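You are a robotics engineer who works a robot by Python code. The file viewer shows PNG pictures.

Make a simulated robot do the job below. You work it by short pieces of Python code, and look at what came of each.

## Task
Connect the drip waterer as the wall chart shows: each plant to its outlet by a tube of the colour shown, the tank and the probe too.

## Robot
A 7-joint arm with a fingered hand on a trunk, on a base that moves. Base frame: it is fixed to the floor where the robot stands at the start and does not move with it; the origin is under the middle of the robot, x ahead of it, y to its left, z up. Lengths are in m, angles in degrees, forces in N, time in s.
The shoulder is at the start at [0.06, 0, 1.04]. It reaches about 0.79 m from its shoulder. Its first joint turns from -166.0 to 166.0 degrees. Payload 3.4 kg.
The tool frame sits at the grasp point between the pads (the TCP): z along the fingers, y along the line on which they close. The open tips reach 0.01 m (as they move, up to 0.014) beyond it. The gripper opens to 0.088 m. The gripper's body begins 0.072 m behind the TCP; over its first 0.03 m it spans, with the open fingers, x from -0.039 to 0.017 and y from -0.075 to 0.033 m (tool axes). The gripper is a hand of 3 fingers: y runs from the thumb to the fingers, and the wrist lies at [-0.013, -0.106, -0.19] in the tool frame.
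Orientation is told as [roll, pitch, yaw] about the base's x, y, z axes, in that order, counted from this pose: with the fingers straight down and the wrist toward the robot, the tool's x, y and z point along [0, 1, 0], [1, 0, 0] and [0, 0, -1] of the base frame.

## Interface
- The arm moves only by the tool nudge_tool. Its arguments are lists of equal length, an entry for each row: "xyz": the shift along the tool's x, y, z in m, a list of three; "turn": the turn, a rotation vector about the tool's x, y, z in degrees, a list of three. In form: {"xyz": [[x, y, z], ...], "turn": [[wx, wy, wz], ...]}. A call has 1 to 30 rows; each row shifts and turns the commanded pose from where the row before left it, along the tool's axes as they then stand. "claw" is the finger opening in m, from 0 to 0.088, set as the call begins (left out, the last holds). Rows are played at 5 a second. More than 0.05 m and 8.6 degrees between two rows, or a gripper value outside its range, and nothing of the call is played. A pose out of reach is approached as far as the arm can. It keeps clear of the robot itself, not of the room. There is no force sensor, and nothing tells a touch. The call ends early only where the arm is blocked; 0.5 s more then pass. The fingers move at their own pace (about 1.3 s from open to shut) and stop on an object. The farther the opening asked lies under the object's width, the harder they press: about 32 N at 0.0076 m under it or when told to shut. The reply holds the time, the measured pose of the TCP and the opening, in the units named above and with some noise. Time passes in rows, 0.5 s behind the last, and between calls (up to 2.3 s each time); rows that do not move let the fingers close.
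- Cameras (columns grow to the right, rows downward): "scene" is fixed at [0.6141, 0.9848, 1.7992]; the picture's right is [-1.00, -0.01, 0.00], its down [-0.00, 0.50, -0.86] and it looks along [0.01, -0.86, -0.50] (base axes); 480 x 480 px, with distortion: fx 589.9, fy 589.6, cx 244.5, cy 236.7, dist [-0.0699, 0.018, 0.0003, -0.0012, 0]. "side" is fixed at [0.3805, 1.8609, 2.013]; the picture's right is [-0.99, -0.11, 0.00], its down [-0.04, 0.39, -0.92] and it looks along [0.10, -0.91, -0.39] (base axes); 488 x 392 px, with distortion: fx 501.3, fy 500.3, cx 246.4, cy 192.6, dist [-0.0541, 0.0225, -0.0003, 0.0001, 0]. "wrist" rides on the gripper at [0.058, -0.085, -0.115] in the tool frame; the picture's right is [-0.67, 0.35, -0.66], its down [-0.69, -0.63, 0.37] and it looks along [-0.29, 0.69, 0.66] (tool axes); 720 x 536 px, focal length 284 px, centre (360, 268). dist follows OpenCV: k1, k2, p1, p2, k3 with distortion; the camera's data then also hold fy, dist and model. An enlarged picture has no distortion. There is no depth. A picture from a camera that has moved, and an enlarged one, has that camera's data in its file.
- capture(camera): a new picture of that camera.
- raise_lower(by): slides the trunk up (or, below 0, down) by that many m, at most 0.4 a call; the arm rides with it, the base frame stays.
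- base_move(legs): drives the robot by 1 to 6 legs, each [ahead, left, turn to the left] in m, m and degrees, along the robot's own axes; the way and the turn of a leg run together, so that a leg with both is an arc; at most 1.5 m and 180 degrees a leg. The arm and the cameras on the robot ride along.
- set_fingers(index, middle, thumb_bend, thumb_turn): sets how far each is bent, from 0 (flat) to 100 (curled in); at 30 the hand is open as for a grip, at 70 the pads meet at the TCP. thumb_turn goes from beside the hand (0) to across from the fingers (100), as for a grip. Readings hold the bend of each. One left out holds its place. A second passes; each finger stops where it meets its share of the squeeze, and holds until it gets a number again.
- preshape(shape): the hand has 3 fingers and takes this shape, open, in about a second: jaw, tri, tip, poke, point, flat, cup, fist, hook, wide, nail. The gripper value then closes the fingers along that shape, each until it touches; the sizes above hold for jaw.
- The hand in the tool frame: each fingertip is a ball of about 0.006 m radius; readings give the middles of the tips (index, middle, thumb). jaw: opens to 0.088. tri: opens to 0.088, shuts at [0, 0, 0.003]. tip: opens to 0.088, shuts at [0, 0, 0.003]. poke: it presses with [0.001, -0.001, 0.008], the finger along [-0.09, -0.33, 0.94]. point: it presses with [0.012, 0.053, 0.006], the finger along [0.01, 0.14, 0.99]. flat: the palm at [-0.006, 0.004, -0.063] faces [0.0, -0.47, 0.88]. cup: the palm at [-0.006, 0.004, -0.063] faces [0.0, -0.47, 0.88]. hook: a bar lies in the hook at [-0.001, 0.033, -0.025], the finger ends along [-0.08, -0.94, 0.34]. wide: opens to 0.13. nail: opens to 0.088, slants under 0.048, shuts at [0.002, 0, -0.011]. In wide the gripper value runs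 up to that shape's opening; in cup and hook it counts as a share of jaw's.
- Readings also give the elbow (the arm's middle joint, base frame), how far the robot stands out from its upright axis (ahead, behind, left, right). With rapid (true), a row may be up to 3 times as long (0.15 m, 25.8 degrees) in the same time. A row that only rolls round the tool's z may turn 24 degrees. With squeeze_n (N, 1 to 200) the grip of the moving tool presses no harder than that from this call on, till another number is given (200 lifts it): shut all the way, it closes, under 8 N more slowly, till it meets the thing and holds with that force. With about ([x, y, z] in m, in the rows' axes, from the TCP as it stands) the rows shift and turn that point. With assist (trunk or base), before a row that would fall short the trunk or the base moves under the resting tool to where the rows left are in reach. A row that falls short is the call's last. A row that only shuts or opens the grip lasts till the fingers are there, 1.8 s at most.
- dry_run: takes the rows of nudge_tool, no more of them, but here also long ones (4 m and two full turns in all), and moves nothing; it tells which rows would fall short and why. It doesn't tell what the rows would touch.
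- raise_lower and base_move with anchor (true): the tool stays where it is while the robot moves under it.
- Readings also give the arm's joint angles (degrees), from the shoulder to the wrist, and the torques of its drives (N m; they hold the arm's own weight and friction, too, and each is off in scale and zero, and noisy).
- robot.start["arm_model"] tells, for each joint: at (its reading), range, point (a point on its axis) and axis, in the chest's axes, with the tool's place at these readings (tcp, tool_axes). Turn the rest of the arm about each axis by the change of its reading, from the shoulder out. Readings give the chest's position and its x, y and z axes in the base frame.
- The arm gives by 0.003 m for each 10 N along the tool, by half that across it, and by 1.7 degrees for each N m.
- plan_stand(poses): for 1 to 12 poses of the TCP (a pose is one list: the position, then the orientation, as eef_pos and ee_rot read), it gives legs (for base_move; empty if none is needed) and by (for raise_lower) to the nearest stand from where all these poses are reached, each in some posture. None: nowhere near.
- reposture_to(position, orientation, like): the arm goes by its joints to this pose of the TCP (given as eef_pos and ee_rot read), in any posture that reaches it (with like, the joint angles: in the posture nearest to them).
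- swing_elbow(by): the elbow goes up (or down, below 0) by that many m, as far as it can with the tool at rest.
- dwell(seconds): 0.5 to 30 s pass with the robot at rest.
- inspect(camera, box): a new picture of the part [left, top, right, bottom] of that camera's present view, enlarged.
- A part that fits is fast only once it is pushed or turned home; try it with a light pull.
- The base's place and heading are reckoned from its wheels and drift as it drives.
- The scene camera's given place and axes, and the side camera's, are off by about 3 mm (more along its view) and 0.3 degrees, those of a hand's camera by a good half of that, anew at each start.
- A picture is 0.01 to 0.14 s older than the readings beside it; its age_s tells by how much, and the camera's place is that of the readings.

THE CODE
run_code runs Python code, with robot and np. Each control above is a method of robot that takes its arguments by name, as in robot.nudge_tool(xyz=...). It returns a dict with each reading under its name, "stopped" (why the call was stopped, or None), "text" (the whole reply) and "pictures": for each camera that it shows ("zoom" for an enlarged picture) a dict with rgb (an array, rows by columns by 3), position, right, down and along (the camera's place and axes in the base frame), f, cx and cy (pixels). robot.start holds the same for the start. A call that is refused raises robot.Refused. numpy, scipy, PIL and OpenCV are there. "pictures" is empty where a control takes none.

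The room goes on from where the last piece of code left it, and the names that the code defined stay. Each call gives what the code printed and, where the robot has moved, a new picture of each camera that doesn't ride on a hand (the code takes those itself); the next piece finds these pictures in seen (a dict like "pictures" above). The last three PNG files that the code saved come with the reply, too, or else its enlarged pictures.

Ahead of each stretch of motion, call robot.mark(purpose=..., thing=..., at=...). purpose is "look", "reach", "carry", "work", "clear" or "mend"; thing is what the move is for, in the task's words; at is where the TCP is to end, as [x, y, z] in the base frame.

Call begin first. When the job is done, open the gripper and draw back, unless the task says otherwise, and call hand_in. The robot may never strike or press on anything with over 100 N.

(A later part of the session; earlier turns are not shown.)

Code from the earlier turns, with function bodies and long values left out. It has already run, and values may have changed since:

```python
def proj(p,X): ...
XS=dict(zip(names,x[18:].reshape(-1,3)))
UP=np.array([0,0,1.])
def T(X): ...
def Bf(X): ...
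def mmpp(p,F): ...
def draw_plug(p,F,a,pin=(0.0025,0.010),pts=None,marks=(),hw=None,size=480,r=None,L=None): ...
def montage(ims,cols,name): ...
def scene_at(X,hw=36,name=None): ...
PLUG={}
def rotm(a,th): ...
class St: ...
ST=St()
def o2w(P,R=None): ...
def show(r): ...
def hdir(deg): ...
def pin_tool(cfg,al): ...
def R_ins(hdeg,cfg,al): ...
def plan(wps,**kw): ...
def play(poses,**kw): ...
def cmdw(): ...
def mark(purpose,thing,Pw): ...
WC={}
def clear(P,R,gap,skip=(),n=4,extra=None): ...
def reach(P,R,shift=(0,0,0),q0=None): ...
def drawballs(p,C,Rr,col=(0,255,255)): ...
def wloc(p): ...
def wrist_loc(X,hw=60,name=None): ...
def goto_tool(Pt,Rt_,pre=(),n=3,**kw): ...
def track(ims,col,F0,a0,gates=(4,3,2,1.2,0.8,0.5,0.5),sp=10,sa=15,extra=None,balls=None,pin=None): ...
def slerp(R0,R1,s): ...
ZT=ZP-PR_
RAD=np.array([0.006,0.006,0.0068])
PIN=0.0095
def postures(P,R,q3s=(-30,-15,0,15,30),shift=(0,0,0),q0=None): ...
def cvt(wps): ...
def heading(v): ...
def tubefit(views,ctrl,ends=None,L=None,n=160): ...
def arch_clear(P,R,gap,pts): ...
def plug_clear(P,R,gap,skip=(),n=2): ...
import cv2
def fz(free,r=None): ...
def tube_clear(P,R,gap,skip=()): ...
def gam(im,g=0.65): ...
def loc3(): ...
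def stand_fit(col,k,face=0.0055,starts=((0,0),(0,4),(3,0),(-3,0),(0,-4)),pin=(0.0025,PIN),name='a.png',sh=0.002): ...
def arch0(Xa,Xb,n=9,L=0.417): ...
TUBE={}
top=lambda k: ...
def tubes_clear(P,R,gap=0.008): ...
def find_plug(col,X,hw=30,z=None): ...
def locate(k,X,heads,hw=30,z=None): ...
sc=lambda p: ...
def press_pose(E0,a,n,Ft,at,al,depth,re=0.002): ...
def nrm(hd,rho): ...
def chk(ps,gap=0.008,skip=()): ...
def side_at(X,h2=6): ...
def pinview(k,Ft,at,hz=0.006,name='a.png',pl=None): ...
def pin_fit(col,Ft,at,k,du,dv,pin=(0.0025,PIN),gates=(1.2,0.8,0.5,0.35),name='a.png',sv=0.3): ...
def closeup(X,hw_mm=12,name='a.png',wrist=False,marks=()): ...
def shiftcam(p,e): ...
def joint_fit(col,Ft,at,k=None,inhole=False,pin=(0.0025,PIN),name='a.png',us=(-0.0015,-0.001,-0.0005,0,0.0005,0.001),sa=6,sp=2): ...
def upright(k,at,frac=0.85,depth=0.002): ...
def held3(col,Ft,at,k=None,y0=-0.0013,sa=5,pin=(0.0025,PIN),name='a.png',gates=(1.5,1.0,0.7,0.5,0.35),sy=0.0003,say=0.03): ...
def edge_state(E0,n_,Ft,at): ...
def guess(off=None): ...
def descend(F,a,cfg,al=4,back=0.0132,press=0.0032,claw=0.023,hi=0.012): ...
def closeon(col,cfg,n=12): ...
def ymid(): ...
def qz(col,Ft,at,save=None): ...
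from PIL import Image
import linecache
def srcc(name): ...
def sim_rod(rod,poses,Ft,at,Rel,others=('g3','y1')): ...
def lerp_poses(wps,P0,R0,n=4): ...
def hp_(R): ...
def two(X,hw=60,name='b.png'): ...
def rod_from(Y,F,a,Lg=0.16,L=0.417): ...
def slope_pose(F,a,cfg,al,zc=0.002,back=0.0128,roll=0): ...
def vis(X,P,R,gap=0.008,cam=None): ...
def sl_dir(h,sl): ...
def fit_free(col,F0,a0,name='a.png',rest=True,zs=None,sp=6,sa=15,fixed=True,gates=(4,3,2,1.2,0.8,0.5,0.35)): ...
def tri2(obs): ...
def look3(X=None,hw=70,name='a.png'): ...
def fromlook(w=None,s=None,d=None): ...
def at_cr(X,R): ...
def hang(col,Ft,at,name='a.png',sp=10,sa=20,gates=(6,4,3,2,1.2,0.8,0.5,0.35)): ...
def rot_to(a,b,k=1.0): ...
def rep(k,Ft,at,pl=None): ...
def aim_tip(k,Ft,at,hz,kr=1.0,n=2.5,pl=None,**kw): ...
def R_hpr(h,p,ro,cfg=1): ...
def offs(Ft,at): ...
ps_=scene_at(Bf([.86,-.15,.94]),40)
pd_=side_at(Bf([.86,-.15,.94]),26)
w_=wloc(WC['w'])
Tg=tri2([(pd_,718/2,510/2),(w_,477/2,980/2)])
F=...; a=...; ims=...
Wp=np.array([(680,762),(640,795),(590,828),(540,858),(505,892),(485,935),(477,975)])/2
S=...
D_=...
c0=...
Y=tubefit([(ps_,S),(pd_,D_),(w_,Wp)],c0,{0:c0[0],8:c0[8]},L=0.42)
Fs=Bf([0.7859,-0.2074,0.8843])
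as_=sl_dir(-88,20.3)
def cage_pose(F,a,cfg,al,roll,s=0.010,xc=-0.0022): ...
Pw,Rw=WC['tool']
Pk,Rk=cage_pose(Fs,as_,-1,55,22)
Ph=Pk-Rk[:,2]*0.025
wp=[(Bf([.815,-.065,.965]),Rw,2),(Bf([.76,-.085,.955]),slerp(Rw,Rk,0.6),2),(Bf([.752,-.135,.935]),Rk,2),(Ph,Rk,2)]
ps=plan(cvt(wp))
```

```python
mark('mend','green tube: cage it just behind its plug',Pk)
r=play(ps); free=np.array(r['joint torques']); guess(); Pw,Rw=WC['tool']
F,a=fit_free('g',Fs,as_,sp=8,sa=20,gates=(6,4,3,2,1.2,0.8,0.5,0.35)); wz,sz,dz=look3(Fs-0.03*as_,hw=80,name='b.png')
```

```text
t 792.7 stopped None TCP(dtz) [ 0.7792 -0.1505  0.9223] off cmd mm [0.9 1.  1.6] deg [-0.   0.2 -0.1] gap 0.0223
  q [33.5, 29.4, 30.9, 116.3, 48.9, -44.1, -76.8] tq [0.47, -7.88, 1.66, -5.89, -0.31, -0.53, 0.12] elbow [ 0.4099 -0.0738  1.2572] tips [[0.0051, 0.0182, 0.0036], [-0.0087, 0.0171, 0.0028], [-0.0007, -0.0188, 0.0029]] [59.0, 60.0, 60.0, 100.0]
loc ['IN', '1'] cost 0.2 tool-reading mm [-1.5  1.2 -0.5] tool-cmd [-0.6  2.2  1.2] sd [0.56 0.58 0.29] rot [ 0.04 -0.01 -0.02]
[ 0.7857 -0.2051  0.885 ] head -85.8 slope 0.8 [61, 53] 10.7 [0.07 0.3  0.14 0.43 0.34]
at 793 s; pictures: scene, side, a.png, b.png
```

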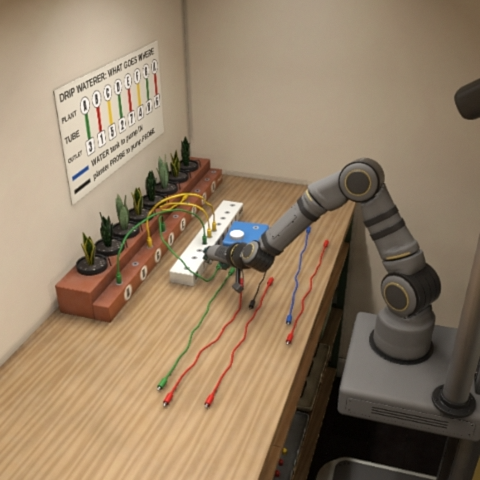

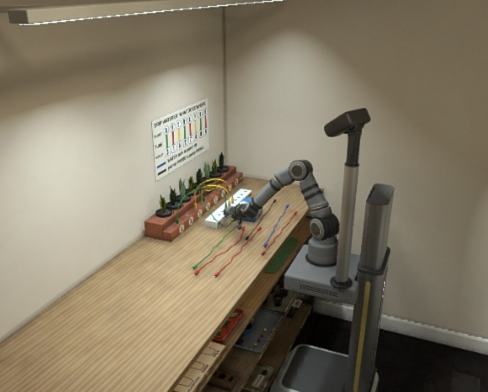

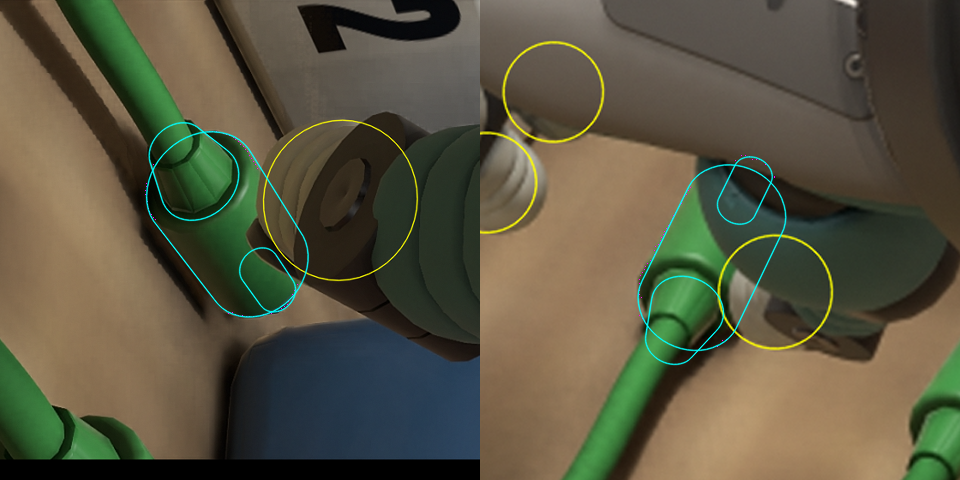

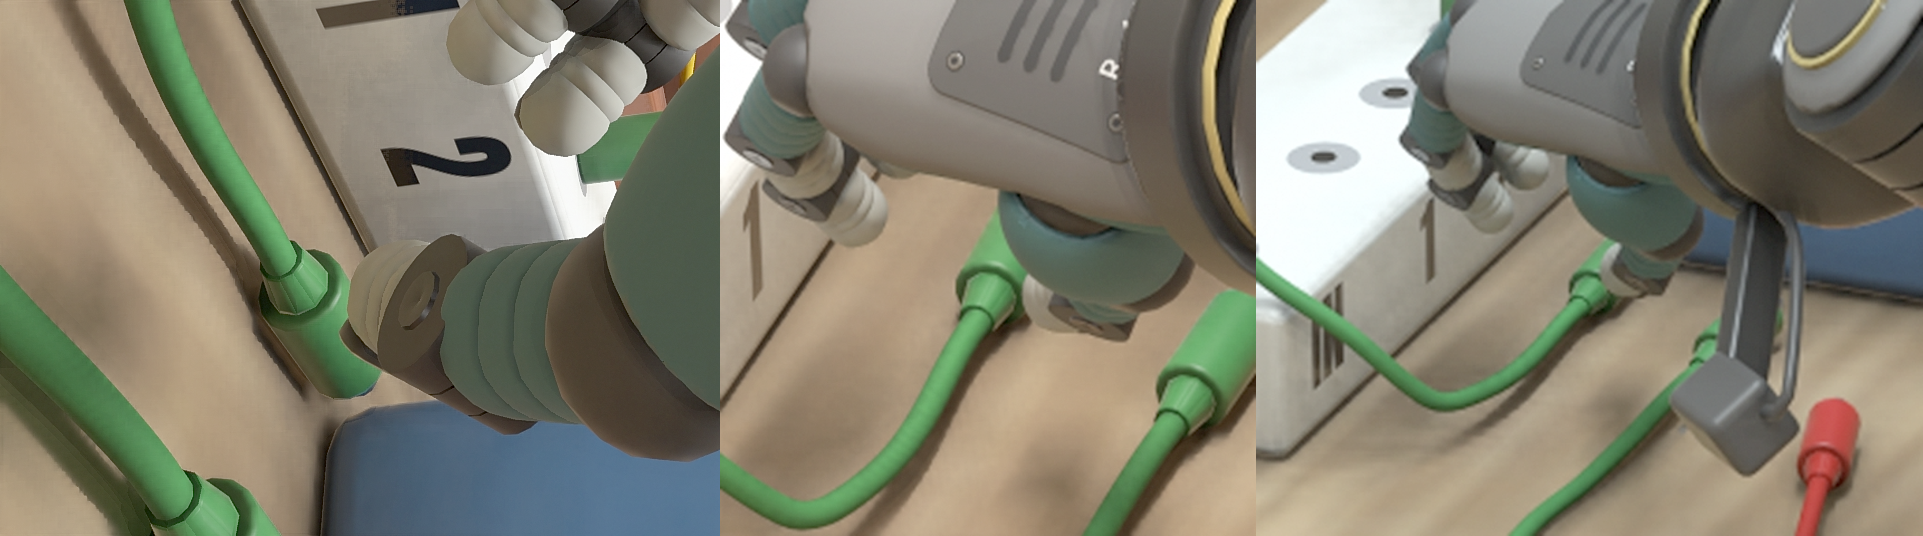

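```python
wz0,sz0,dz0=wz,sz,dz; Tg=fromlook((280,260),(976,320),(1583,303)); print(np.round(T(Tg),4)); a_=sl_dir(-87,7)
F,a=fit_free('g',Tg+0.032*a_,a_,sp=3,sa=10,gates=(1.5,1.2,0.8,0.5,0.35)); Fs,as_=F.copy(),a.copy(); PLUG['g1a']=(Fs,as_)
w_=wloc(WC['w']); ps_=scene_at(Bf([.86,-.15,.94]),40); pd_=side_at(Bf([.86,-.15,.94]),26)
Image.fromarray(np.asarray(ps_['rgb'])).resize((960,960),Image.LANCZOS).save('a.png'); Image.fromarray(np.asarray(pd_['rgb'])).resize((976,784),Image.LANCZOS).save('b.png')
Image.fromarray(np.asarray(gam(WC['w']['rgb']))).resize((1440,1072),Image.LANCZOS).save('c.png')
```

```text
[ 0.7846 -0.1754  0.8851]
[ 0.7857 -0.2052  0.885 ] head -85.9 slope 0.7 [61, 53] 10.5 [0.07 0.29 0.14 0.44 0.35]
at 793 s; pictures: a.png, b.png, c.png
```

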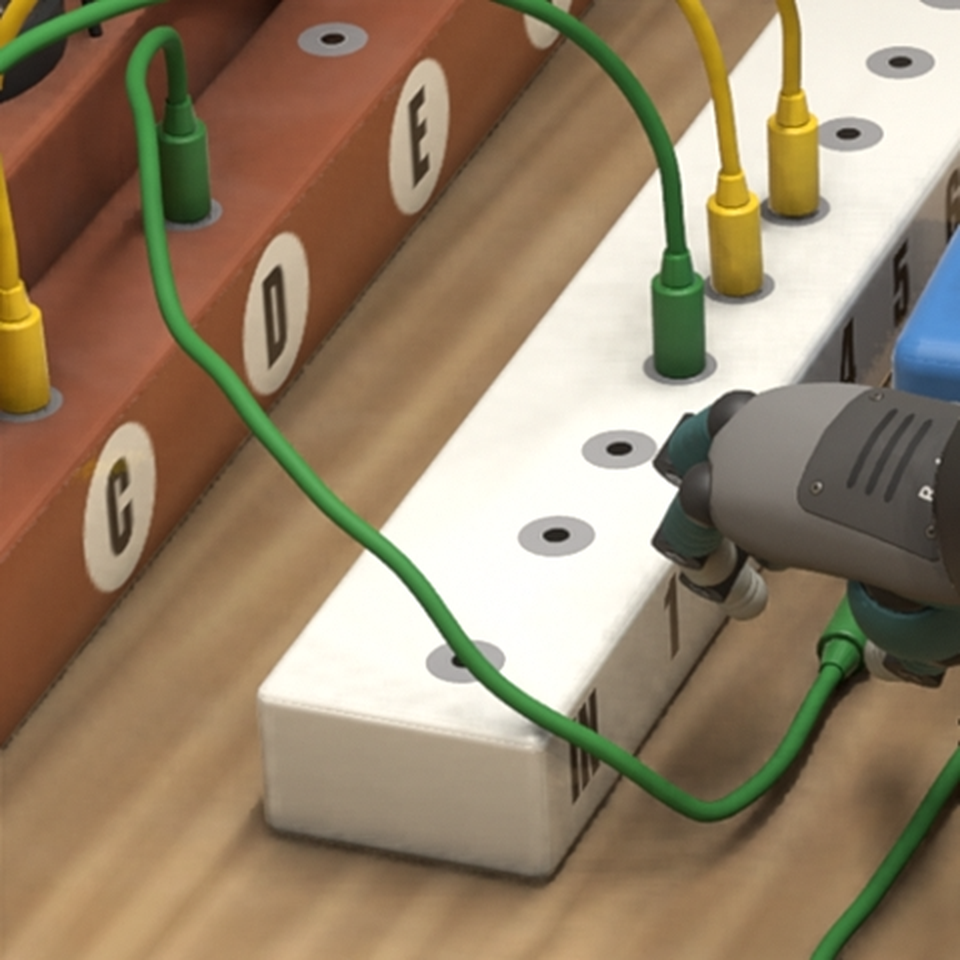

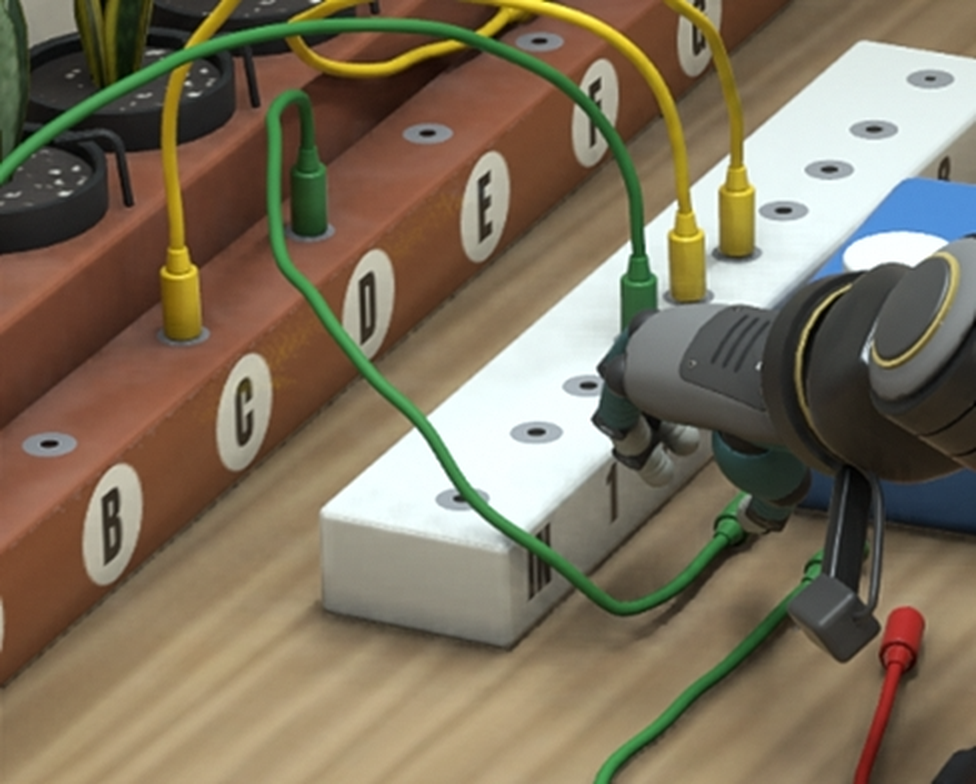

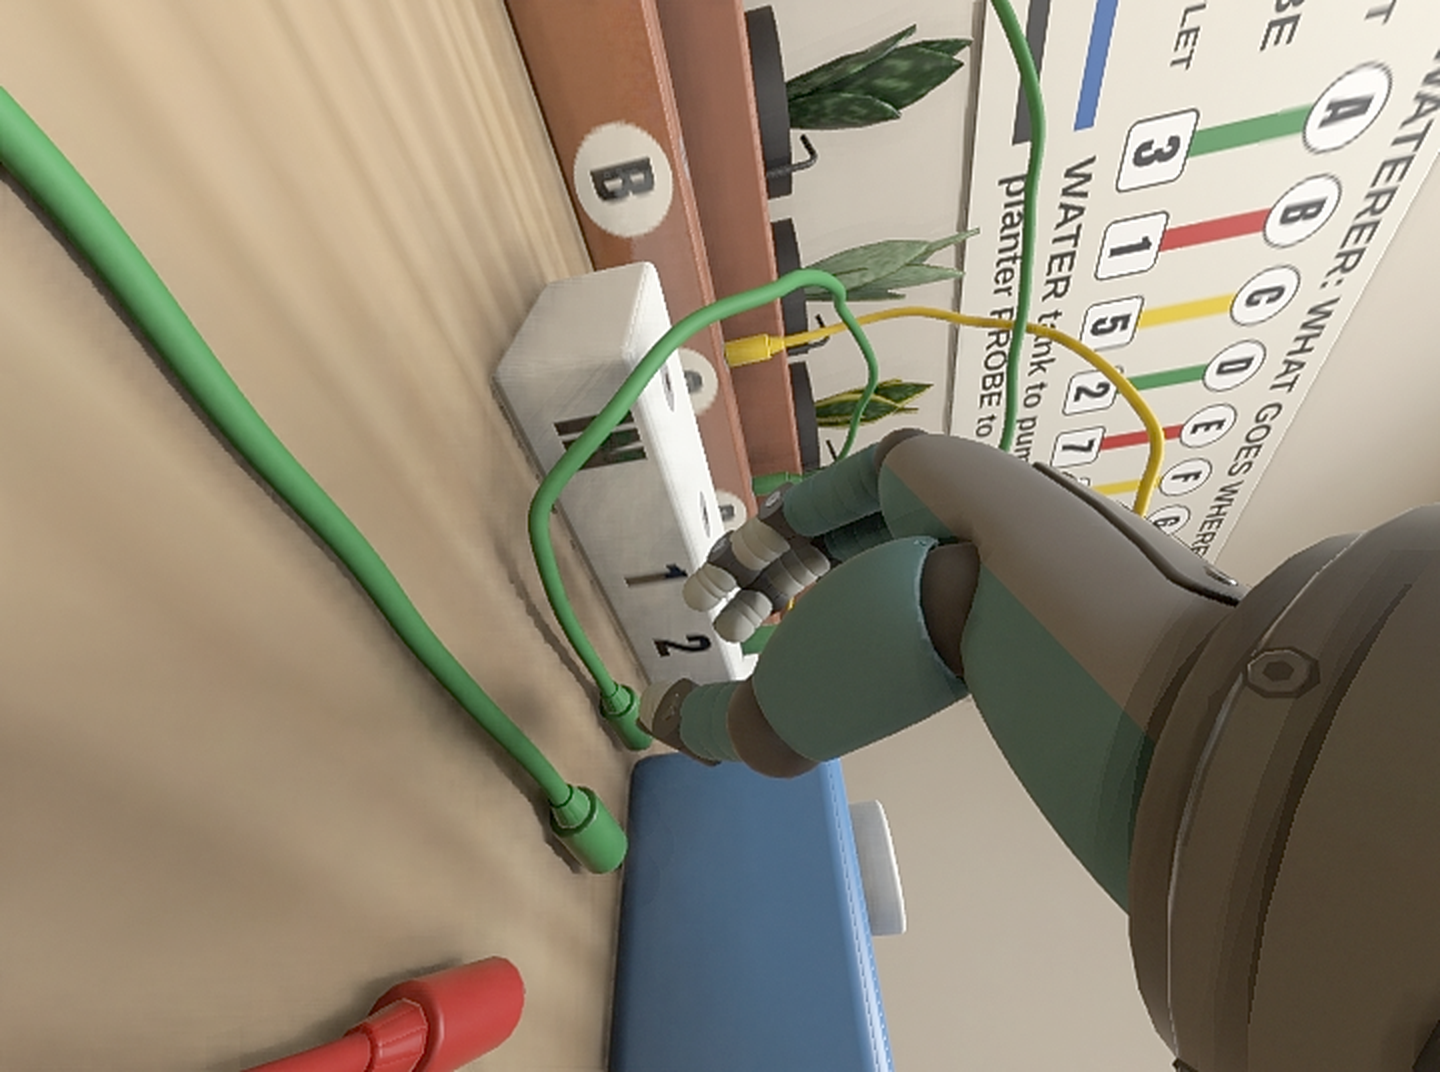

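```python
Wp=np.array([(610,685),(585,648),(555,590),(540,520),(560,478),(605,420),(650,365),(700,320),(770,292),(815,277),(845,305),(872,360),(860,410),(848,445)])/2
S=np.array([(177,95),(175,45),(160,36),(136,80),(148,160),(155,240),(175,320),(230,385),(300,470),(380,545),(440,612),(500,688),(570,732),(640,775),(705,810),(760,783),(800,735),(828,682)])/2
D_=np.array([(308,145),(305,105),(290,98),(274,130),(277,220),(300,280),(360,360),(420,420),(470,495),(540,548),(585,585),(620,608),(670,592),(715,548)])/2
c0=[XS['D']+UP*0.032,Bf([.978,-.235,.99]),Bf([.97,-.19,.99]),Bf([.955,-.15,.975]),Bf([.925,-.115,.965]),Bf([.89,-.09,.96]),Bf([.85,-.08,.94]),Bf([.815,-.085,.92]),Bf([.79,-.10,.897]),Bf([.783,-.135,.888]),Fs-0.032*as_]
Y=tubefit([(ps_,S),(pd_,D_),(w_,Wp)],c0,{0:c0[0],10:c0[10]},L=0.42); TUBE['g1']=Y
s_=np.r_[0,np.cumsum(np.linalg.norm(np.diff(Y[::-1],axis=0),axis=1))]
for i in range(0,80,4):
    X=Y[::-1][i]; t_=Y[::-1][i]-Y[::-1][i+2]; t_/=np.linalg.norm(t_); print(round(s_[i]*1000),np.round(T(X),3),round((X[2]-ZT)*1000,1),round(heading(t_)),round(np.degrees(np.arcsin(-t_[2]))))
```

```text
cost 113.3 L 0.417
0 [ 0.784 -0.173  0.886] 7.0 -80 9
7 [ 0.783 -0.167  0.887] 7.9 -84 4
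13 [ 0.782 -0.16   0.887] 8.3 -87 1
20 [ 0.782 -0.154  0.887] 8.2 -90 -2
26 [ 0.782 -0.147  0.887] 8.0 -93 -3
33 [ 0.782 -0.141  0.887] 7.7 -96 -2
39 [ 0.783 -0.134  0.886] 7.5 -98 -1
45 [ 0.784 -0.128  0.886] 7.5 -100 2
52 [ 0.785 -0.122  0.887] 7.9 -101 7
58 [ 0.787 -0.116  0.888] 8.8 -104 13
64 [ 0.788 -0.11   0.889] 10.4 -107 21
70 [ 0.79  -0.105  0.892] 12.9 -111 32
77 [ 0.792 -0.1    0.895] 16.4 -119 43
83 [ 0.794 -0.096  0.9  ] 20.9 -130 50
89 [ 0.797 -0.093  0.905] 26.0 -143 50
96 [ 0.8   -0.091  0.91 ] 31.0 -155 45
103 [ 0.805 -0.089  0.914] 35.4 -165 33
109 [ 0.811 -0.088  0.918] 38.9 -170 27
116 [ 0.817 -0.087  0.921] 42.0 -174 27
124 [ 0.823 -0.086  0.924] 45.5 -176 35
at 793 s; pictures: none, as the robot has not moved
```

```python
Yr=Y[::-1]
def tube_at(s):
    X=np.array([np.interp(s,s_,Yr[:,i]) for i in range(3)]); t_=np.array([np.interp(s-0.006,s_,Yr[:,i])-np.interp(s+0.006,s_,Yr[:,i]) for i in range(3)]); return X,t_/np.linalg.norm(t_)
def low_pose(X,t_,cfg,al,ro,hb=0.006):
    t_=np.array([t_[0],t_[1],0]); t_/=np.linalg.norm(t_); _,R=slope_pose(X,t_,cfg,al,roll=ro); pr=np.array([[0.0052,0.009,0.003] if cfg<0 else [-0.0095,0.009,0.003],[0,-0.009,0.003]]); G=X.copy(); G[2]=ZT+hb
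    return G-R@pr.mean(0),R,np.round((pr@R.T)[:,2]*1000,1)
for s in(0.012,0.02):
  for ro in(13,18):
    X,t_=tube_at(s); P,R,hh=low_pose(X,t_,-1,50,ro); print(s,ro,hh,clear(P,R,0.014,n=4),plug_clear(P,R,0.014,n=2),tube_clear(P,R,0.014,skip=('g1a',)),reach(P,R)[:2])
```

```text
0.012 13 [-3.7 -3.9] [('mid-pump', 0.1), ('cam-table', 5.7), ('index-pump', 6.9), ('mtip-table', 11.3)] [('thumb-g2b', 6.0), ('mtip-g1a', 8.5)] ('g2b', 'thumb', np.float64(6.4)) (np.float64(0.372), [28, 37, 26, 114, 44, -52, -89])
0.012 18 [-2.8 -4.6] [('cam-table', -2.9), ('mid-pump', 4.1), ('index-pump', 8.9), ('mtip-table', 12.2)] [('thumb-g2b', 5.6), ('cam-ka', 6.1)] ('g2b', 'thumb', np.float64(3.9)) (np.float64(0.365), [29, 39, 26, 116, 38, -56, -82])
0.02 13 [-3.7 -3.9] [('mid-pump', -0.5), ('index-pump', 5.4), ('cam-table', 5.7), ('mtip-table', 11.3)] [('thumb-g2b', 12.3), ('mtip-g1a', 14.0)] ('g2b', 'thumb', np.float64(6.9)) (np.float64(0.379), [25, 39, 26, 112, 50, -55, -91])
0.02 18 [-2.8 -4.6] [('cam-table', -2.9), ('mid-pump', 3.5), ('index-pump', 7.4), ('mtip-table', 12.2)] [('thumb-g2b', 12.0), ('mtip-g1a', 14.0)] ('g2b', 'thumb', np.float64(4.5)) (np.float64(0.372), [26, 40, 27, 114, 45, -60, -84])
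at 793 s; pictures: none, as the robot has not moved
```

```python
X,t_=tube_at(0.018); Pk,Rk,hh=low_pose(X,t_,-1,44,15,hb=0.0062); print(hh,clear(Pk,Rk,0.013,n=4),plug_clear(Pk,Rk,0.013,n=2),tube_clear(Pk,Rk,0.013,skip=('g1a',)))
r=goto_tool(Pk,Rk,pre=[(Pk+UP*0.014+Bf([-0.002,0,0]),Rk,2.5)],n=2.5,claw=0.0135,squeeze_n=3); print(fz(free)); guess(); wz,sz,dz=look3(X,hw=55,name='b.png')
Pw,Rw=WC['tool']; im=drawballs(wz,Pw+np.array(ST.last['fingertips'])@Rw.T,RAD,(255,255,0)); cv2.polylines(im,[proj(wz,Y[-30:]).astype(np.int32)],False,(255,0,255),1); Image.fromarray(im).save('a.png')
```

```text
[-3.2 -4.4] [('mid-pump', 2.0), ('index-pump', 7.3), ('mtip-table', 10.9), ('cam-table', 15.7)] [('thumb-g2b', 9.9), ('mtip-g1a', 11.4)] ('g2b', 'thumb', np.float64(6.9))
t 794.6 stopped None TCP(dtz) [ 0.7819 -0.1543  0.8906] off cmd mm [1.2 2.2 0.7] deg [ 0.2  0.1 -0.1] gap 0.0156
  q [28.9, 35.8, 26.9, 113.9, 45.8, -48.3, -84.9] tq [0.58, -7.33, 1.33, -3.9, -0.05, 0.01, 0.13] elbow [ 0.4342 -0.0763  1.2375] tips [[0.0048, 0.0127, 0.004], [-0.0091, 0.0131, 0.003], [-0.0002, -0.0106, 0.001]] [64.0, 64.0, 63.0, 100.0]
[ 0.8 -0.4  2.6]
loc [] cost 0 tool-reading mm [-1.3 -0.1  1.4] tool-cmd [-0.1  2.2  2.1] sd [1. 1. 1.] rot [0. 0. 0.]
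at 795 s; pictures: scene, side, b.png, a.png
```

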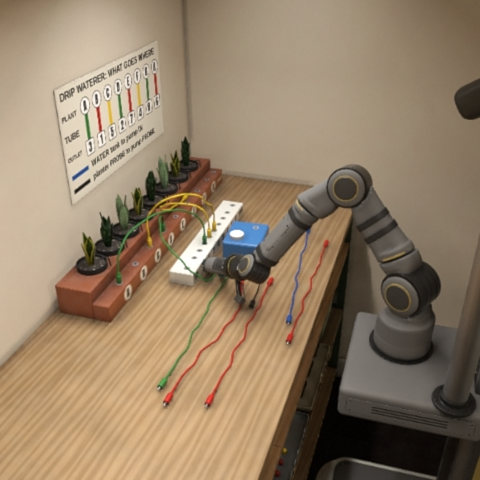

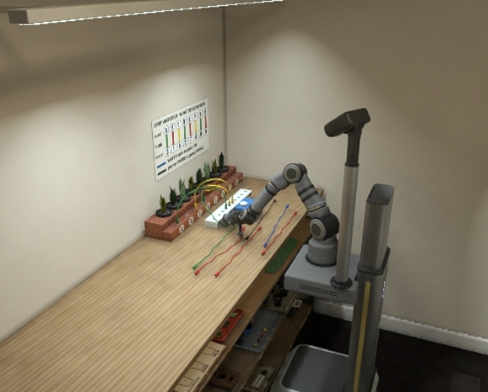

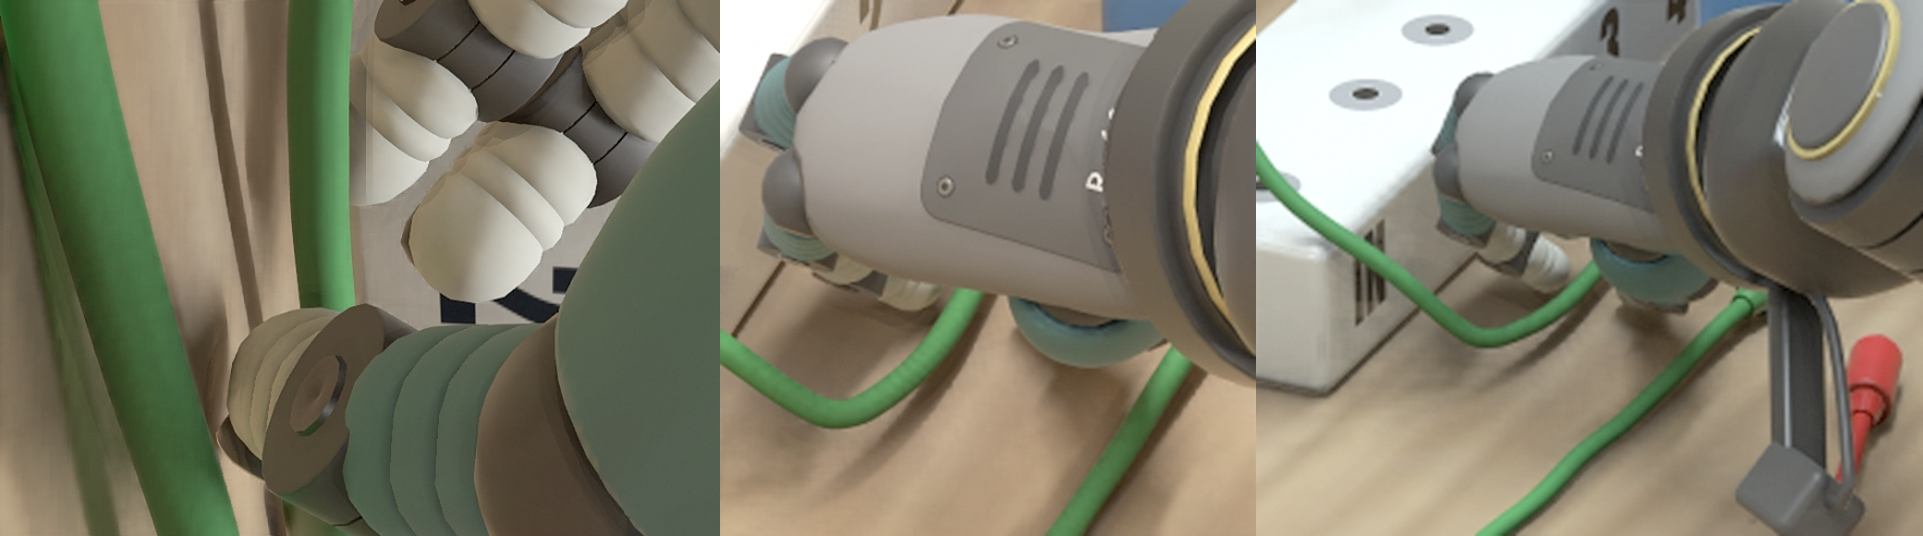

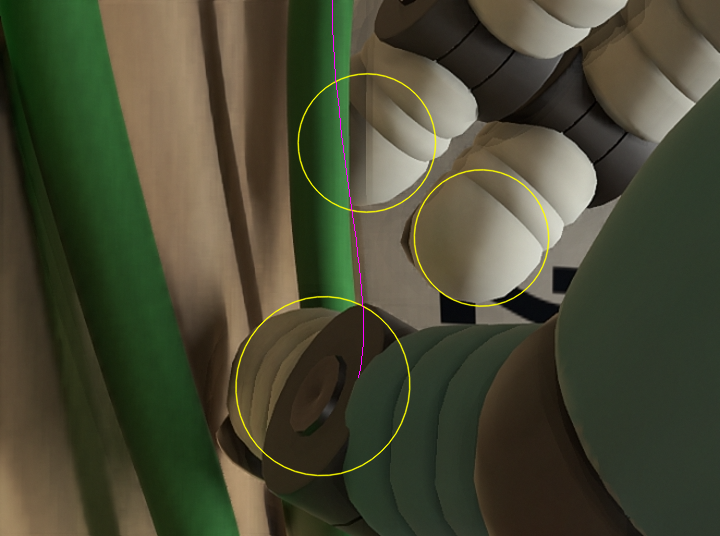

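```python
Pw,Rw=WC['tool']; G0=Pw+Rw@np.array([0.0026,0,0.003]); X,t_=tube_at(0.009); _,Rk,hh=low_pose(X,t_,-1,45,7); G=X+Bf([-0.004,0,0]); G[2]=G0[2]-0.0016; Pk=G-Rk@np.array([0.0026,0,0.003])
print(hh,clear(Pk,Rk,0.010,n=3),plug_clear(Pk,Rk,0.010,n=2))
r=goto_tool(Pk,Rk,pre=[(Pk+UP*0.003+(Pw-Pk)*0.5,slerp(Rw,Rk,0.6),1)],n=1.5); print(fz(free)); w1=robot.inspect(camera='wrist',box=[305,275,415,357])['pictures']['zoom']['rgb']
r=robot.nudge_tool(xyz=[[0,0,0]],turn=[[0,0,0]],claw=0.002,squeeze_n=5); ST.last=r; show(r); print(fz(free)); w2=robot.inspect(camera='wrist',box=[305,275,415,357])['pictures']['zoom']['rgb']
Image.fromarray(np.hstack([np.asarray(gam(w1)),np.asarray(gam(w2))])).save('a.png')
```

```text
[-4.7 -3.2] [('mid-pump', 0.7), ('mtip-table', 7.7), ('index-pump', 9.7)] [('mtip-g1a', 2.4), ('thumb-g2b', 2.5)]
t 795.9 stopped None TCP(dtz) [ 0.78   -0.163   0.8908] off cmd mm [2.2 2.5 2.4] deg [-0.1 -0.  -0.2] gap 0.0155
  q [28.9, 33.7, 24.7, 112.5, 50.6, -39.6, -96.4] tq [0.49, -6.29, 0.52, -3.44, 0.09, -0.03, 0.09] elbow [ 0.4277 -0.0741  1.2417] tips [[0.0048, 0.0127, 0.004], [-0.0091, 0.0131, 0.003], [0.0002, -0.0149, 0.0032]] [64.0, 64.0, 63.0, 100.0]
[1.6 0.2 3.6]
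t 796.5 stopped None TCP(dtz) [ 0.7803 -0.1615  0.8911] off cmd mm [2.5 4.  2.7] deg [-0.2 -0.1 -0.1] gap 0.0147
  q [28.9, 33.8, 24.7, 112.4, 50.3, -39.7, -96.2] tq [0.77, -6.7, 1.03, -2.64, 0.12, 0.02, 0.08] elbow [ 0.4277 -0.0741  1.2417] tips [[0.0053, 0.0109, 0.0025], [-0.009, 0.011, 0.002], [0.0013, -0.0063, 0.0016]] [66.0, 66.0, 65.0, 100.0]
[ 3.2 -0.7  2.7]
at 797 s; pictures: scene, side, a.png
```

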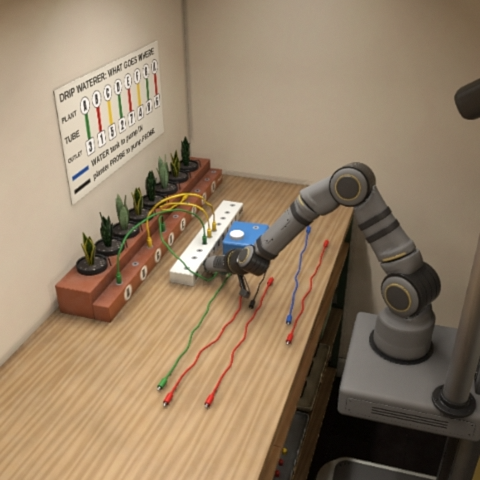

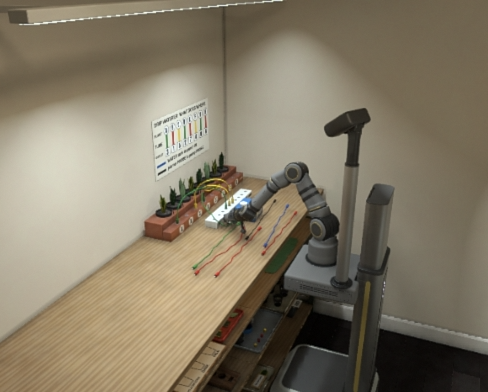

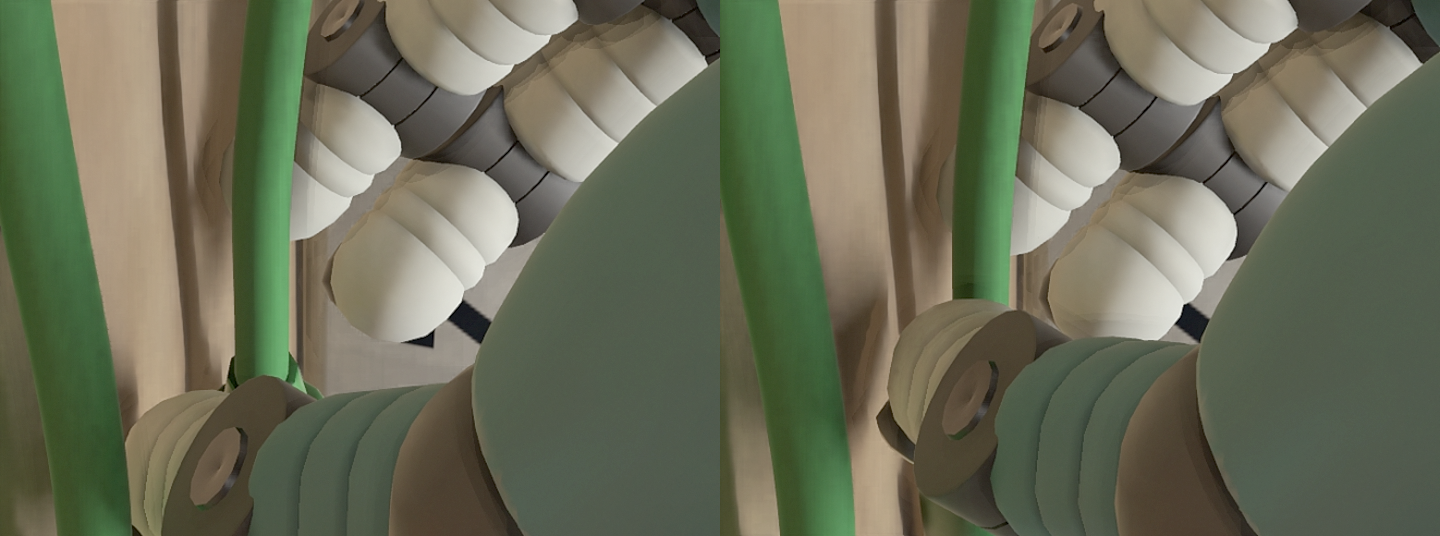

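```python
Pc,Rc=cmdw(); mark('carry','green tube plug to pump outlet 2',XS['2']+UP*0.05)
r=play(plan([(Pc+UP*0.008,Rc,2),(Pc+UP*0.028+Bf([-0.002,0.012,0]),Rc,2)])); free=np.array(r['joint torques']); guess(); Pw,Rw=WC['tool']
at=pin_tool(-1,50); Ft=np.array([0.0026,0.001,0.003])+0.041*at; Ft,at=hang('g',Ft,at); offs(Ft,at); wz,sz,dz=look3(name='b.png',hw=60)
```

```text
t 798.9 stopped None TCP(dtz) [ 0.777  -0.1514  0.9163] off cmd mm [ 1.2  2.2 -0.1] deg [-0.1 -0.  -0.3] gap 0.0061
  q [27.6, 28.9, 25.0, 113.4, 56.9, -37.9, -100.6] tq [0.24, -8.9, 1.35, -5.34, -0.26, -0.51, 0.1] elbow [ 0.4148 -0.0619  1.2555] tips [[0.0052, 0.0071, 0.003], [-0.0091, 0.0095, 0.0036], [-0.0007, -0.0049, 0.0012]] [70.0, 68.0, 67.0, 100.0]
loc [] cost 0 tool-reading mm [-0.9 -0.6  0.5] tool-cmd [0.3 1.6 0.4] sd [1. 1. 1.] rot [0. 0. 0.]
[ 0.7903 -0.1928  0.9158] head -116.0 slope -4.5 [37, 15] 6.9 [0.43 0.65 0.41 1.6  1.66]
  in hand [-28.8  10.2  30.4] [-0.7  -0.51  0.5 ] axis at tips [ 9.4 38.1  3. ] 54.7
  tips (index,middle,thumb): over face [36.  26.9 26.6] outward [ -2.5 -10.3  -7.4] y [-24.9 -16.8 -33.3] dist [25.1 19.7 34.1]
at 799 s; pictures: scene, side, a.png, b.png
```

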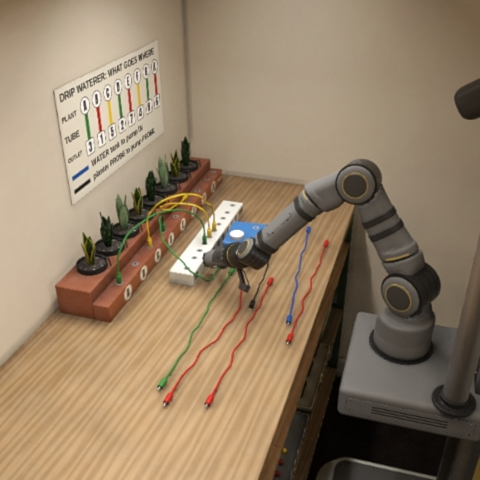

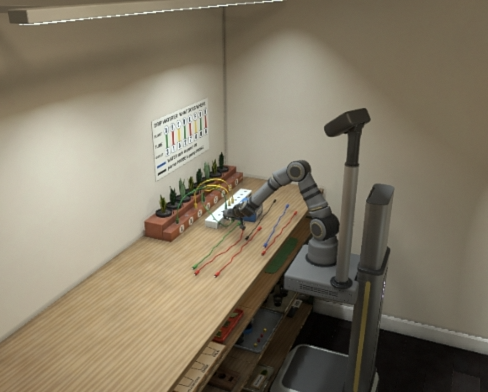

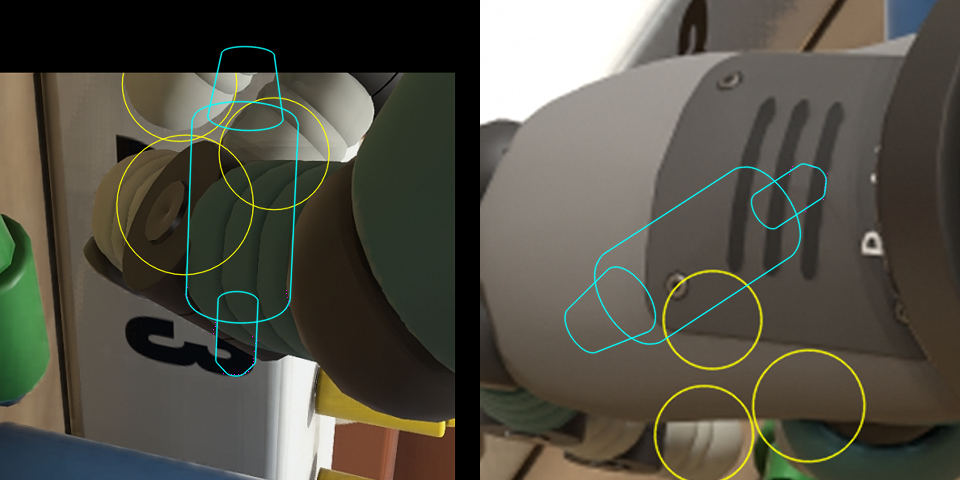

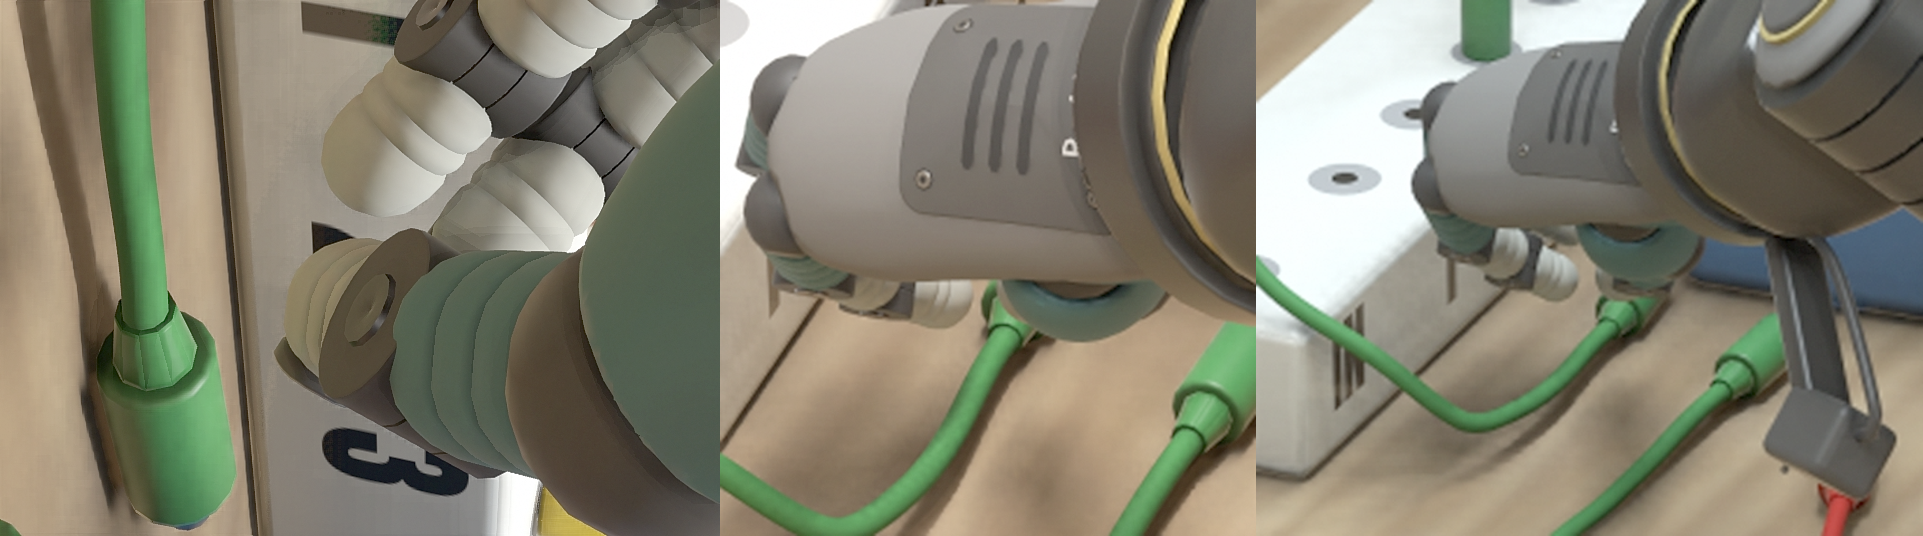

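```python
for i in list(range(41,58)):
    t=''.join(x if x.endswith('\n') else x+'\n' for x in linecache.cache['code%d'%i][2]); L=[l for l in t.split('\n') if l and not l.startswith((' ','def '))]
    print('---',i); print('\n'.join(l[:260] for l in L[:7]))
import os,glob
print(sorted(glob.glob('*.png'),key=os.path.getmtime)[:5],len(glob.glob('*.png')))
```

```text
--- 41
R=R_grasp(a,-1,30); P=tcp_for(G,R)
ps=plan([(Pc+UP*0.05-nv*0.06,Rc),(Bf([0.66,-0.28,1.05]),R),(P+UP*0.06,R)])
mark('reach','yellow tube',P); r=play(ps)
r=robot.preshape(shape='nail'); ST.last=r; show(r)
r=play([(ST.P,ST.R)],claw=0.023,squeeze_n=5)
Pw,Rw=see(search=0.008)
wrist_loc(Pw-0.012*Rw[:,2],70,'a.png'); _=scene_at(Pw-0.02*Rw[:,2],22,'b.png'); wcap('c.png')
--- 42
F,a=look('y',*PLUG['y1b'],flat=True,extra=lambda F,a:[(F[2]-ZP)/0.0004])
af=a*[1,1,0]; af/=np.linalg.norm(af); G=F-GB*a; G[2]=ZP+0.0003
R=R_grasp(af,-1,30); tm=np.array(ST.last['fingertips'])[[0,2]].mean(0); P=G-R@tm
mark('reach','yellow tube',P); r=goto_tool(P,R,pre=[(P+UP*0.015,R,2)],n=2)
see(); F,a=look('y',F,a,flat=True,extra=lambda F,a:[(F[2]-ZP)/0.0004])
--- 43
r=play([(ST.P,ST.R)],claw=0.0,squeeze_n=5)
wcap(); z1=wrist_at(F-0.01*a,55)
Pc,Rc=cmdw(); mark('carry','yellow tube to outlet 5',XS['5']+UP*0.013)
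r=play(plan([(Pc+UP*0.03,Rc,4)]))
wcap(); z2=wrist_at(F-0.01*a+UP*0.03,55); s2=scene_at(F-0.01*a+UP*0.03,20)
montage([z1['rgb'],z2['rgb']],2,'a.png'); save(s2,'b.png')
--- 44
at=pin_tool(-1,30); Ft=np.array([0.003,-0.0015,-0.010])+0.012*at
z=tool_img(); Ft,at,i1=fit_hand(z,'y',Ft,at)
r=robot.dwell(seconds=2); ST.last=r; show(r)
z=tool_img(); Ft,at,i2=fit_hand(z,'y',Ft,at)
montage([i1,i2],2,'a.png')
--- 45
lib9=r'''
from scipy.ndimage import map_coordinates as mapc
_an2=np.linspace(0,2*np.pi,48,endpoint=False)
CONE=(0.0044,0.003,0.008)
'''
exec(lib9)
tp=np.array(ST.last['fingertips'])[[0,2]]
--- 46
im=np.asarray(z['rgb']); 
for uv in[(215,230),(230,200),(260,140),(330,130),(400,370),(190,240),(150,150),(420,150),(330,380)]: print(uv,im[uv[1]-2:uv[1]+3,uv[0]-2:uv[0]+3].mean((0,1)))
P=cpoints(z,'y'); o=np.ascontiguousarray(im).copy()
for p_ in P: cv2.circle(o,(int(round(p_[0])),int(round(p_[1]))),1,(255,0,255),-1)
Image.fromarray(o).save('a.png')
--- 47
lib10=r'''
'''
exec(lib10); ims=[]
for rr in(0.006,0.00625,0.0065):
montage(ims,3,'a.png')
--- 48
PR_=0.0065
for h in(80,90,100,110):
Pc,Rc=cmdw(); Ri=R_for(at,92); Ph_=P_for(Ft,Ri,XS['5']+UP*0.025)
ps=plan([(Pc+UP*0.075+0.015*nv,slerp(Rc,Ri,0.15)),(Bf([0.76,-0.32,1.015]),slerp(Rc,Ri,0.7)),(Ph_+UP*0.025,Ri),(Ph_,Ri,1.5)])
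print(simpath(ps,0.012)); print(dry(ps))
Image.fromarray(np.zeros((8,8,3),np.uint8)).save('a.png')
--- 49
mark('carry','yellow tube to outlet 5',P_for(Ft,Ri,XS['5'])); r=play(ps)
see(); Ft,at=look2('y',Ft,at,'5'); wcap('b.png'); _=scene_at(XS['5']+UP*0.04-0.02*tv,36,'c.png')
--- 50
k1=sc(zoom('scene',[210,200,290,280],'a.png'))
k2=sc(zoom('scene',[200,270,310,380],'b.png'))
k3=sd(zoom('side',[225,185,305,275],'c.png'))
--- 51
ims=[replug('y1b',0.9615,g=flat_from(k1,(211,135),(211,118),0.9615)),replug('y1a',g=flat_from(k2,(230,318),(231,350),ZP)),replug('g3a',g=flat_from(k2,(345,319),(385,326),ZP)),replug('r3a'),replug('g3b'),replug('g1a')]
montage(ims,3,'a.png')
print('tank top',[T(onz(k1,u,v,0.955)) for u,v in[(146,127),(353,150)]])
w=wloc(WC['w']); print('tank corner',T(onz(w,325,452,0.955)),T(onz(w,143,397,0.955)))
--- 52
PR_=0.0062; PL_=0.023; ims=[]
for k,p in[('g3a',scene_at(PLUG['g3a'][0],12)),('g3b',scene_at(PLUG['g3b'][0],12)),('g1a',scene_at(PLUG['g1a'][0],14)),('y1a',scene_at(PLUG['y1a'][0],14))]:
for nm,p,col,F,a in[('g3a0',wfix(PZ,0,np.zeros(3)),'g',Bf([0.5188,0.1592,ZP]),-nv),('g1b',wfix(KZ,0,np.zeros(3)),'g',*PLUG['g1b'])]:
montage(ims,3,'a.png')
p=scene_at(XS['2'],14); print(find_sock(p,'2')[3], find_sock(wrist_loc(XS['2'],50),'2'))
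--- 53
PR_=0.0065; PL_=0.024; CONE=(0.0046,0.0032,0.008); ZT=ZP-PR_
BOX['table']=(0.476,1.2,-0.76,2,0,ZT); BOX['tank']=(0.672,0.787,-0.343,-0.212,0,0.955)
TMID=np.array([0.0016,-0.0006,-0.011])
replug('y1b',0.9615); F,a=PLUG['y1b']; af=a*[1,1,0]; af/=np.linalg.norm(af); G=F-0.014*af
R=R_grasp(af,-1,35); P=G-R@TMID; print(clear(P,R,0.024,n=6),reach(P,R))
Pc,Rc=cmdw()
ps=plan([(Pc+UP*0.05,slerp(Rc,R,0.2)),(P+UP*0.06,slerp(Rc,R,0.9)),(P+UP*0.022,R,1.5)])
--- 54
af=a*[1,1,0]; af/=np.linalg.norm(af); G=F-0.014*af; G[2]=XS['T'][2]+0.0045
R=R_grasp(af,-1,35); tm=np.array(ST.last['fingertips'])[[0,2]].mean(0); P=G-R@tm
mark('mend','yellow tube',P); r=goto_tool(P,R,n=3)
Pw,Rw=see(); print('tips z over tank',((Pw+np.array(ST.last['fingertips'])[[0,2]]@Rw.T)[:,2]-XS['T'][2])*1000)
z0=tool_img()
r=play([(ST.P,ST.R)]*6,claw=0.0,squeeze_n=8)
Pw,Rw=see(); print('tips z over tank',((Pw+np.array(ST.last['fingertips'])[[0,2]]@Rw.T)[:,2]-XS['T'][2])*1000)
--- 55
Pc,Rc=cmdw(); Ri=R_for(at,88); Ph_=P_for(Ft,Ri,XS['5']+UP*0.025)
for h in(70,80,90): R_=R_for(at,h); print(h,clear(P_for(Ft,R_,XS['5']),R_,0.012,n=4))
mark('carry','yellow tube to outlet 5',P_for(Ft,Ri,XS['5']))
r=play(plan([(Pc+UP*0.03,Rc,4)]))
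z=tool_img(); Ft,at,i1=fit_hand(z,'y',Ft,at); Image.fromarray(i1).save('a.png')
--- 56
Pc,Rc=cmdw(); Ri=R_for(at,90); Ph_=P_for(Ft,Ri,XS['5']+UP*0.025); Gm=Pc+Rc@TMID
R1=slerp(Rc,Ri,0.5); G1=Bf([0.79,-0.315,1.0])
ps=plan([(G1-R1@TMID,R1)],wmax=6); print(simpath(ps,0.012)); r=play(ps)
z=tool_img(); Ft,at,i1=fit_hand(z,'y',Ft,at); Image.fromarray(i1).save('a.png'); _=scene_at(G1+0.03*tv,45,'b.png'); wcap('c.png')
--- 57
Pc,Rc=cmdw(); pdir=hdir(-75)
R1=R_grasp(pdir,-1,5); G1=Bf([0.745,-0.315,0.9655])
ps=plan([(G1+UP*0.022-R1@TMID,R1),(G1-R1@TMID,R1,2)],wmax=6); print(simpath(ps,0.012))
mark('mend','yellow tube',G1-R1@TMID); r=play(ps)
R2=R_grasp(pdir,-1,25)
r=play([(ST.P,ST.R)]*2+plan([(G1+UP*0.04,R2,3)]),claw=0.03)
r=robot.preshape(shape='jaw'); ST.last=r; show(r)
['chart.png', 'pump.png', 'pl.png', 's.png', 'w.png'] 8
at 799 s; pictures: none, as the robot has not moved
```

```python
for s in np.arange(0.13,0.26,0.015):
    X,t_=tube_at(s); print(round(s,3),np.round(T(X),3),round(heading(t_)),round(np.degrees(np.arcsin(-t_[2]))))
for s in(0.165,0.19):
  X,t_=tube_at(s); t_=tube_at(s+0.015)[0]-tube_at(s-0.015)[0]; t_=-t_/np.linalg.norm(t_)
  for al in(-15,0):
    _,R=slope_pose(X,t_,1,al); P=X-R@np.array([-0.002,0.002,-0.012]); print(s,al,hp_(R),clear(P,R,0.03,n=3),reach(P,R)[0],[np.round(q).astype(int).tolist() for q in postures(P,R,q3s=(15,30))[:1]],[(a_,b_,float(c_)) for a_,b_,c_ in tubes_clear(P,R,0.03)])
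```

```text
0.13 [ 0.828 -0.086  0.928] -177 42
0.145 [ 0.838 -0.086  0.94 ] 176 53
0.16 [ 0.847 -0.087  0.951] 167 44
0.175 [ 0.859 -0.091  0.96 ] 161 28
0.19 [ 0.872 -0.096  0.966] 157 21
0.205 [ 0.885 -0.102  0.971] 152 19
0.22 [ 0.897 -0.109  0.975] 147 19
0.235 [ 0.908 -0.117  0.98 ] 140 18
0.25 [ 0.919 -0.127  0.985] 134 17
0.165 -15 [-15, 37, 0, -15] [('itip-pump', 15.2), ('ttip-pump', 17.1), ('index-pump', 21.2)] 0.448 [[32, 37, 15, 92, -99, -35, -1]] [('g3', 'flange', 114.1), ('y2', 'flange', 151.2), ('y1', 'flange', 116.6), ('g1', 'mtip', 14.0)]
0.165 0 [-15, 52, 0, -15] [('itip-pump', 14.2), ('ttip-pump', 14.7), ('thumb-pump', 20.7)] 0.485 [[30, 41, 15, 79, 51, 41, -143]] [('g3', 'flange', 91.1), ('y2', 'flange', 134.6), ('y1', 'flange', 91.0), ('g1', 'index', 14.5)]
0.19 -15 [-23, 54, 0, -23] [('itip-pump', 23.2), ('ttip-pump', 25.8), ('index-pump', 29.6)] 0.497 [[28, 42, 15, 74, 45, 37, -129]] [('g3', 'flange', 75.7), ('y2', 'flange', 128.1), ('y1', 'flange', 76.6), ('g1', 'mtip', 14.4)]
0.19 0 [-23, 69, 0, -23] [('itip-pump', 23.0), ('ttip-pump', 24.4), ('mtip-pump', 28.1)] 0.542 [[26, 52, 15, 53, 29, 56, -105]] [('g3', 'flange', 50.1), ('y2', 'flange', 109.0), ('y1', 'flange', 47.9), ('g1', 'index', 14.6)]
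at 799 s; pictures: none, as the robot has not moved
```

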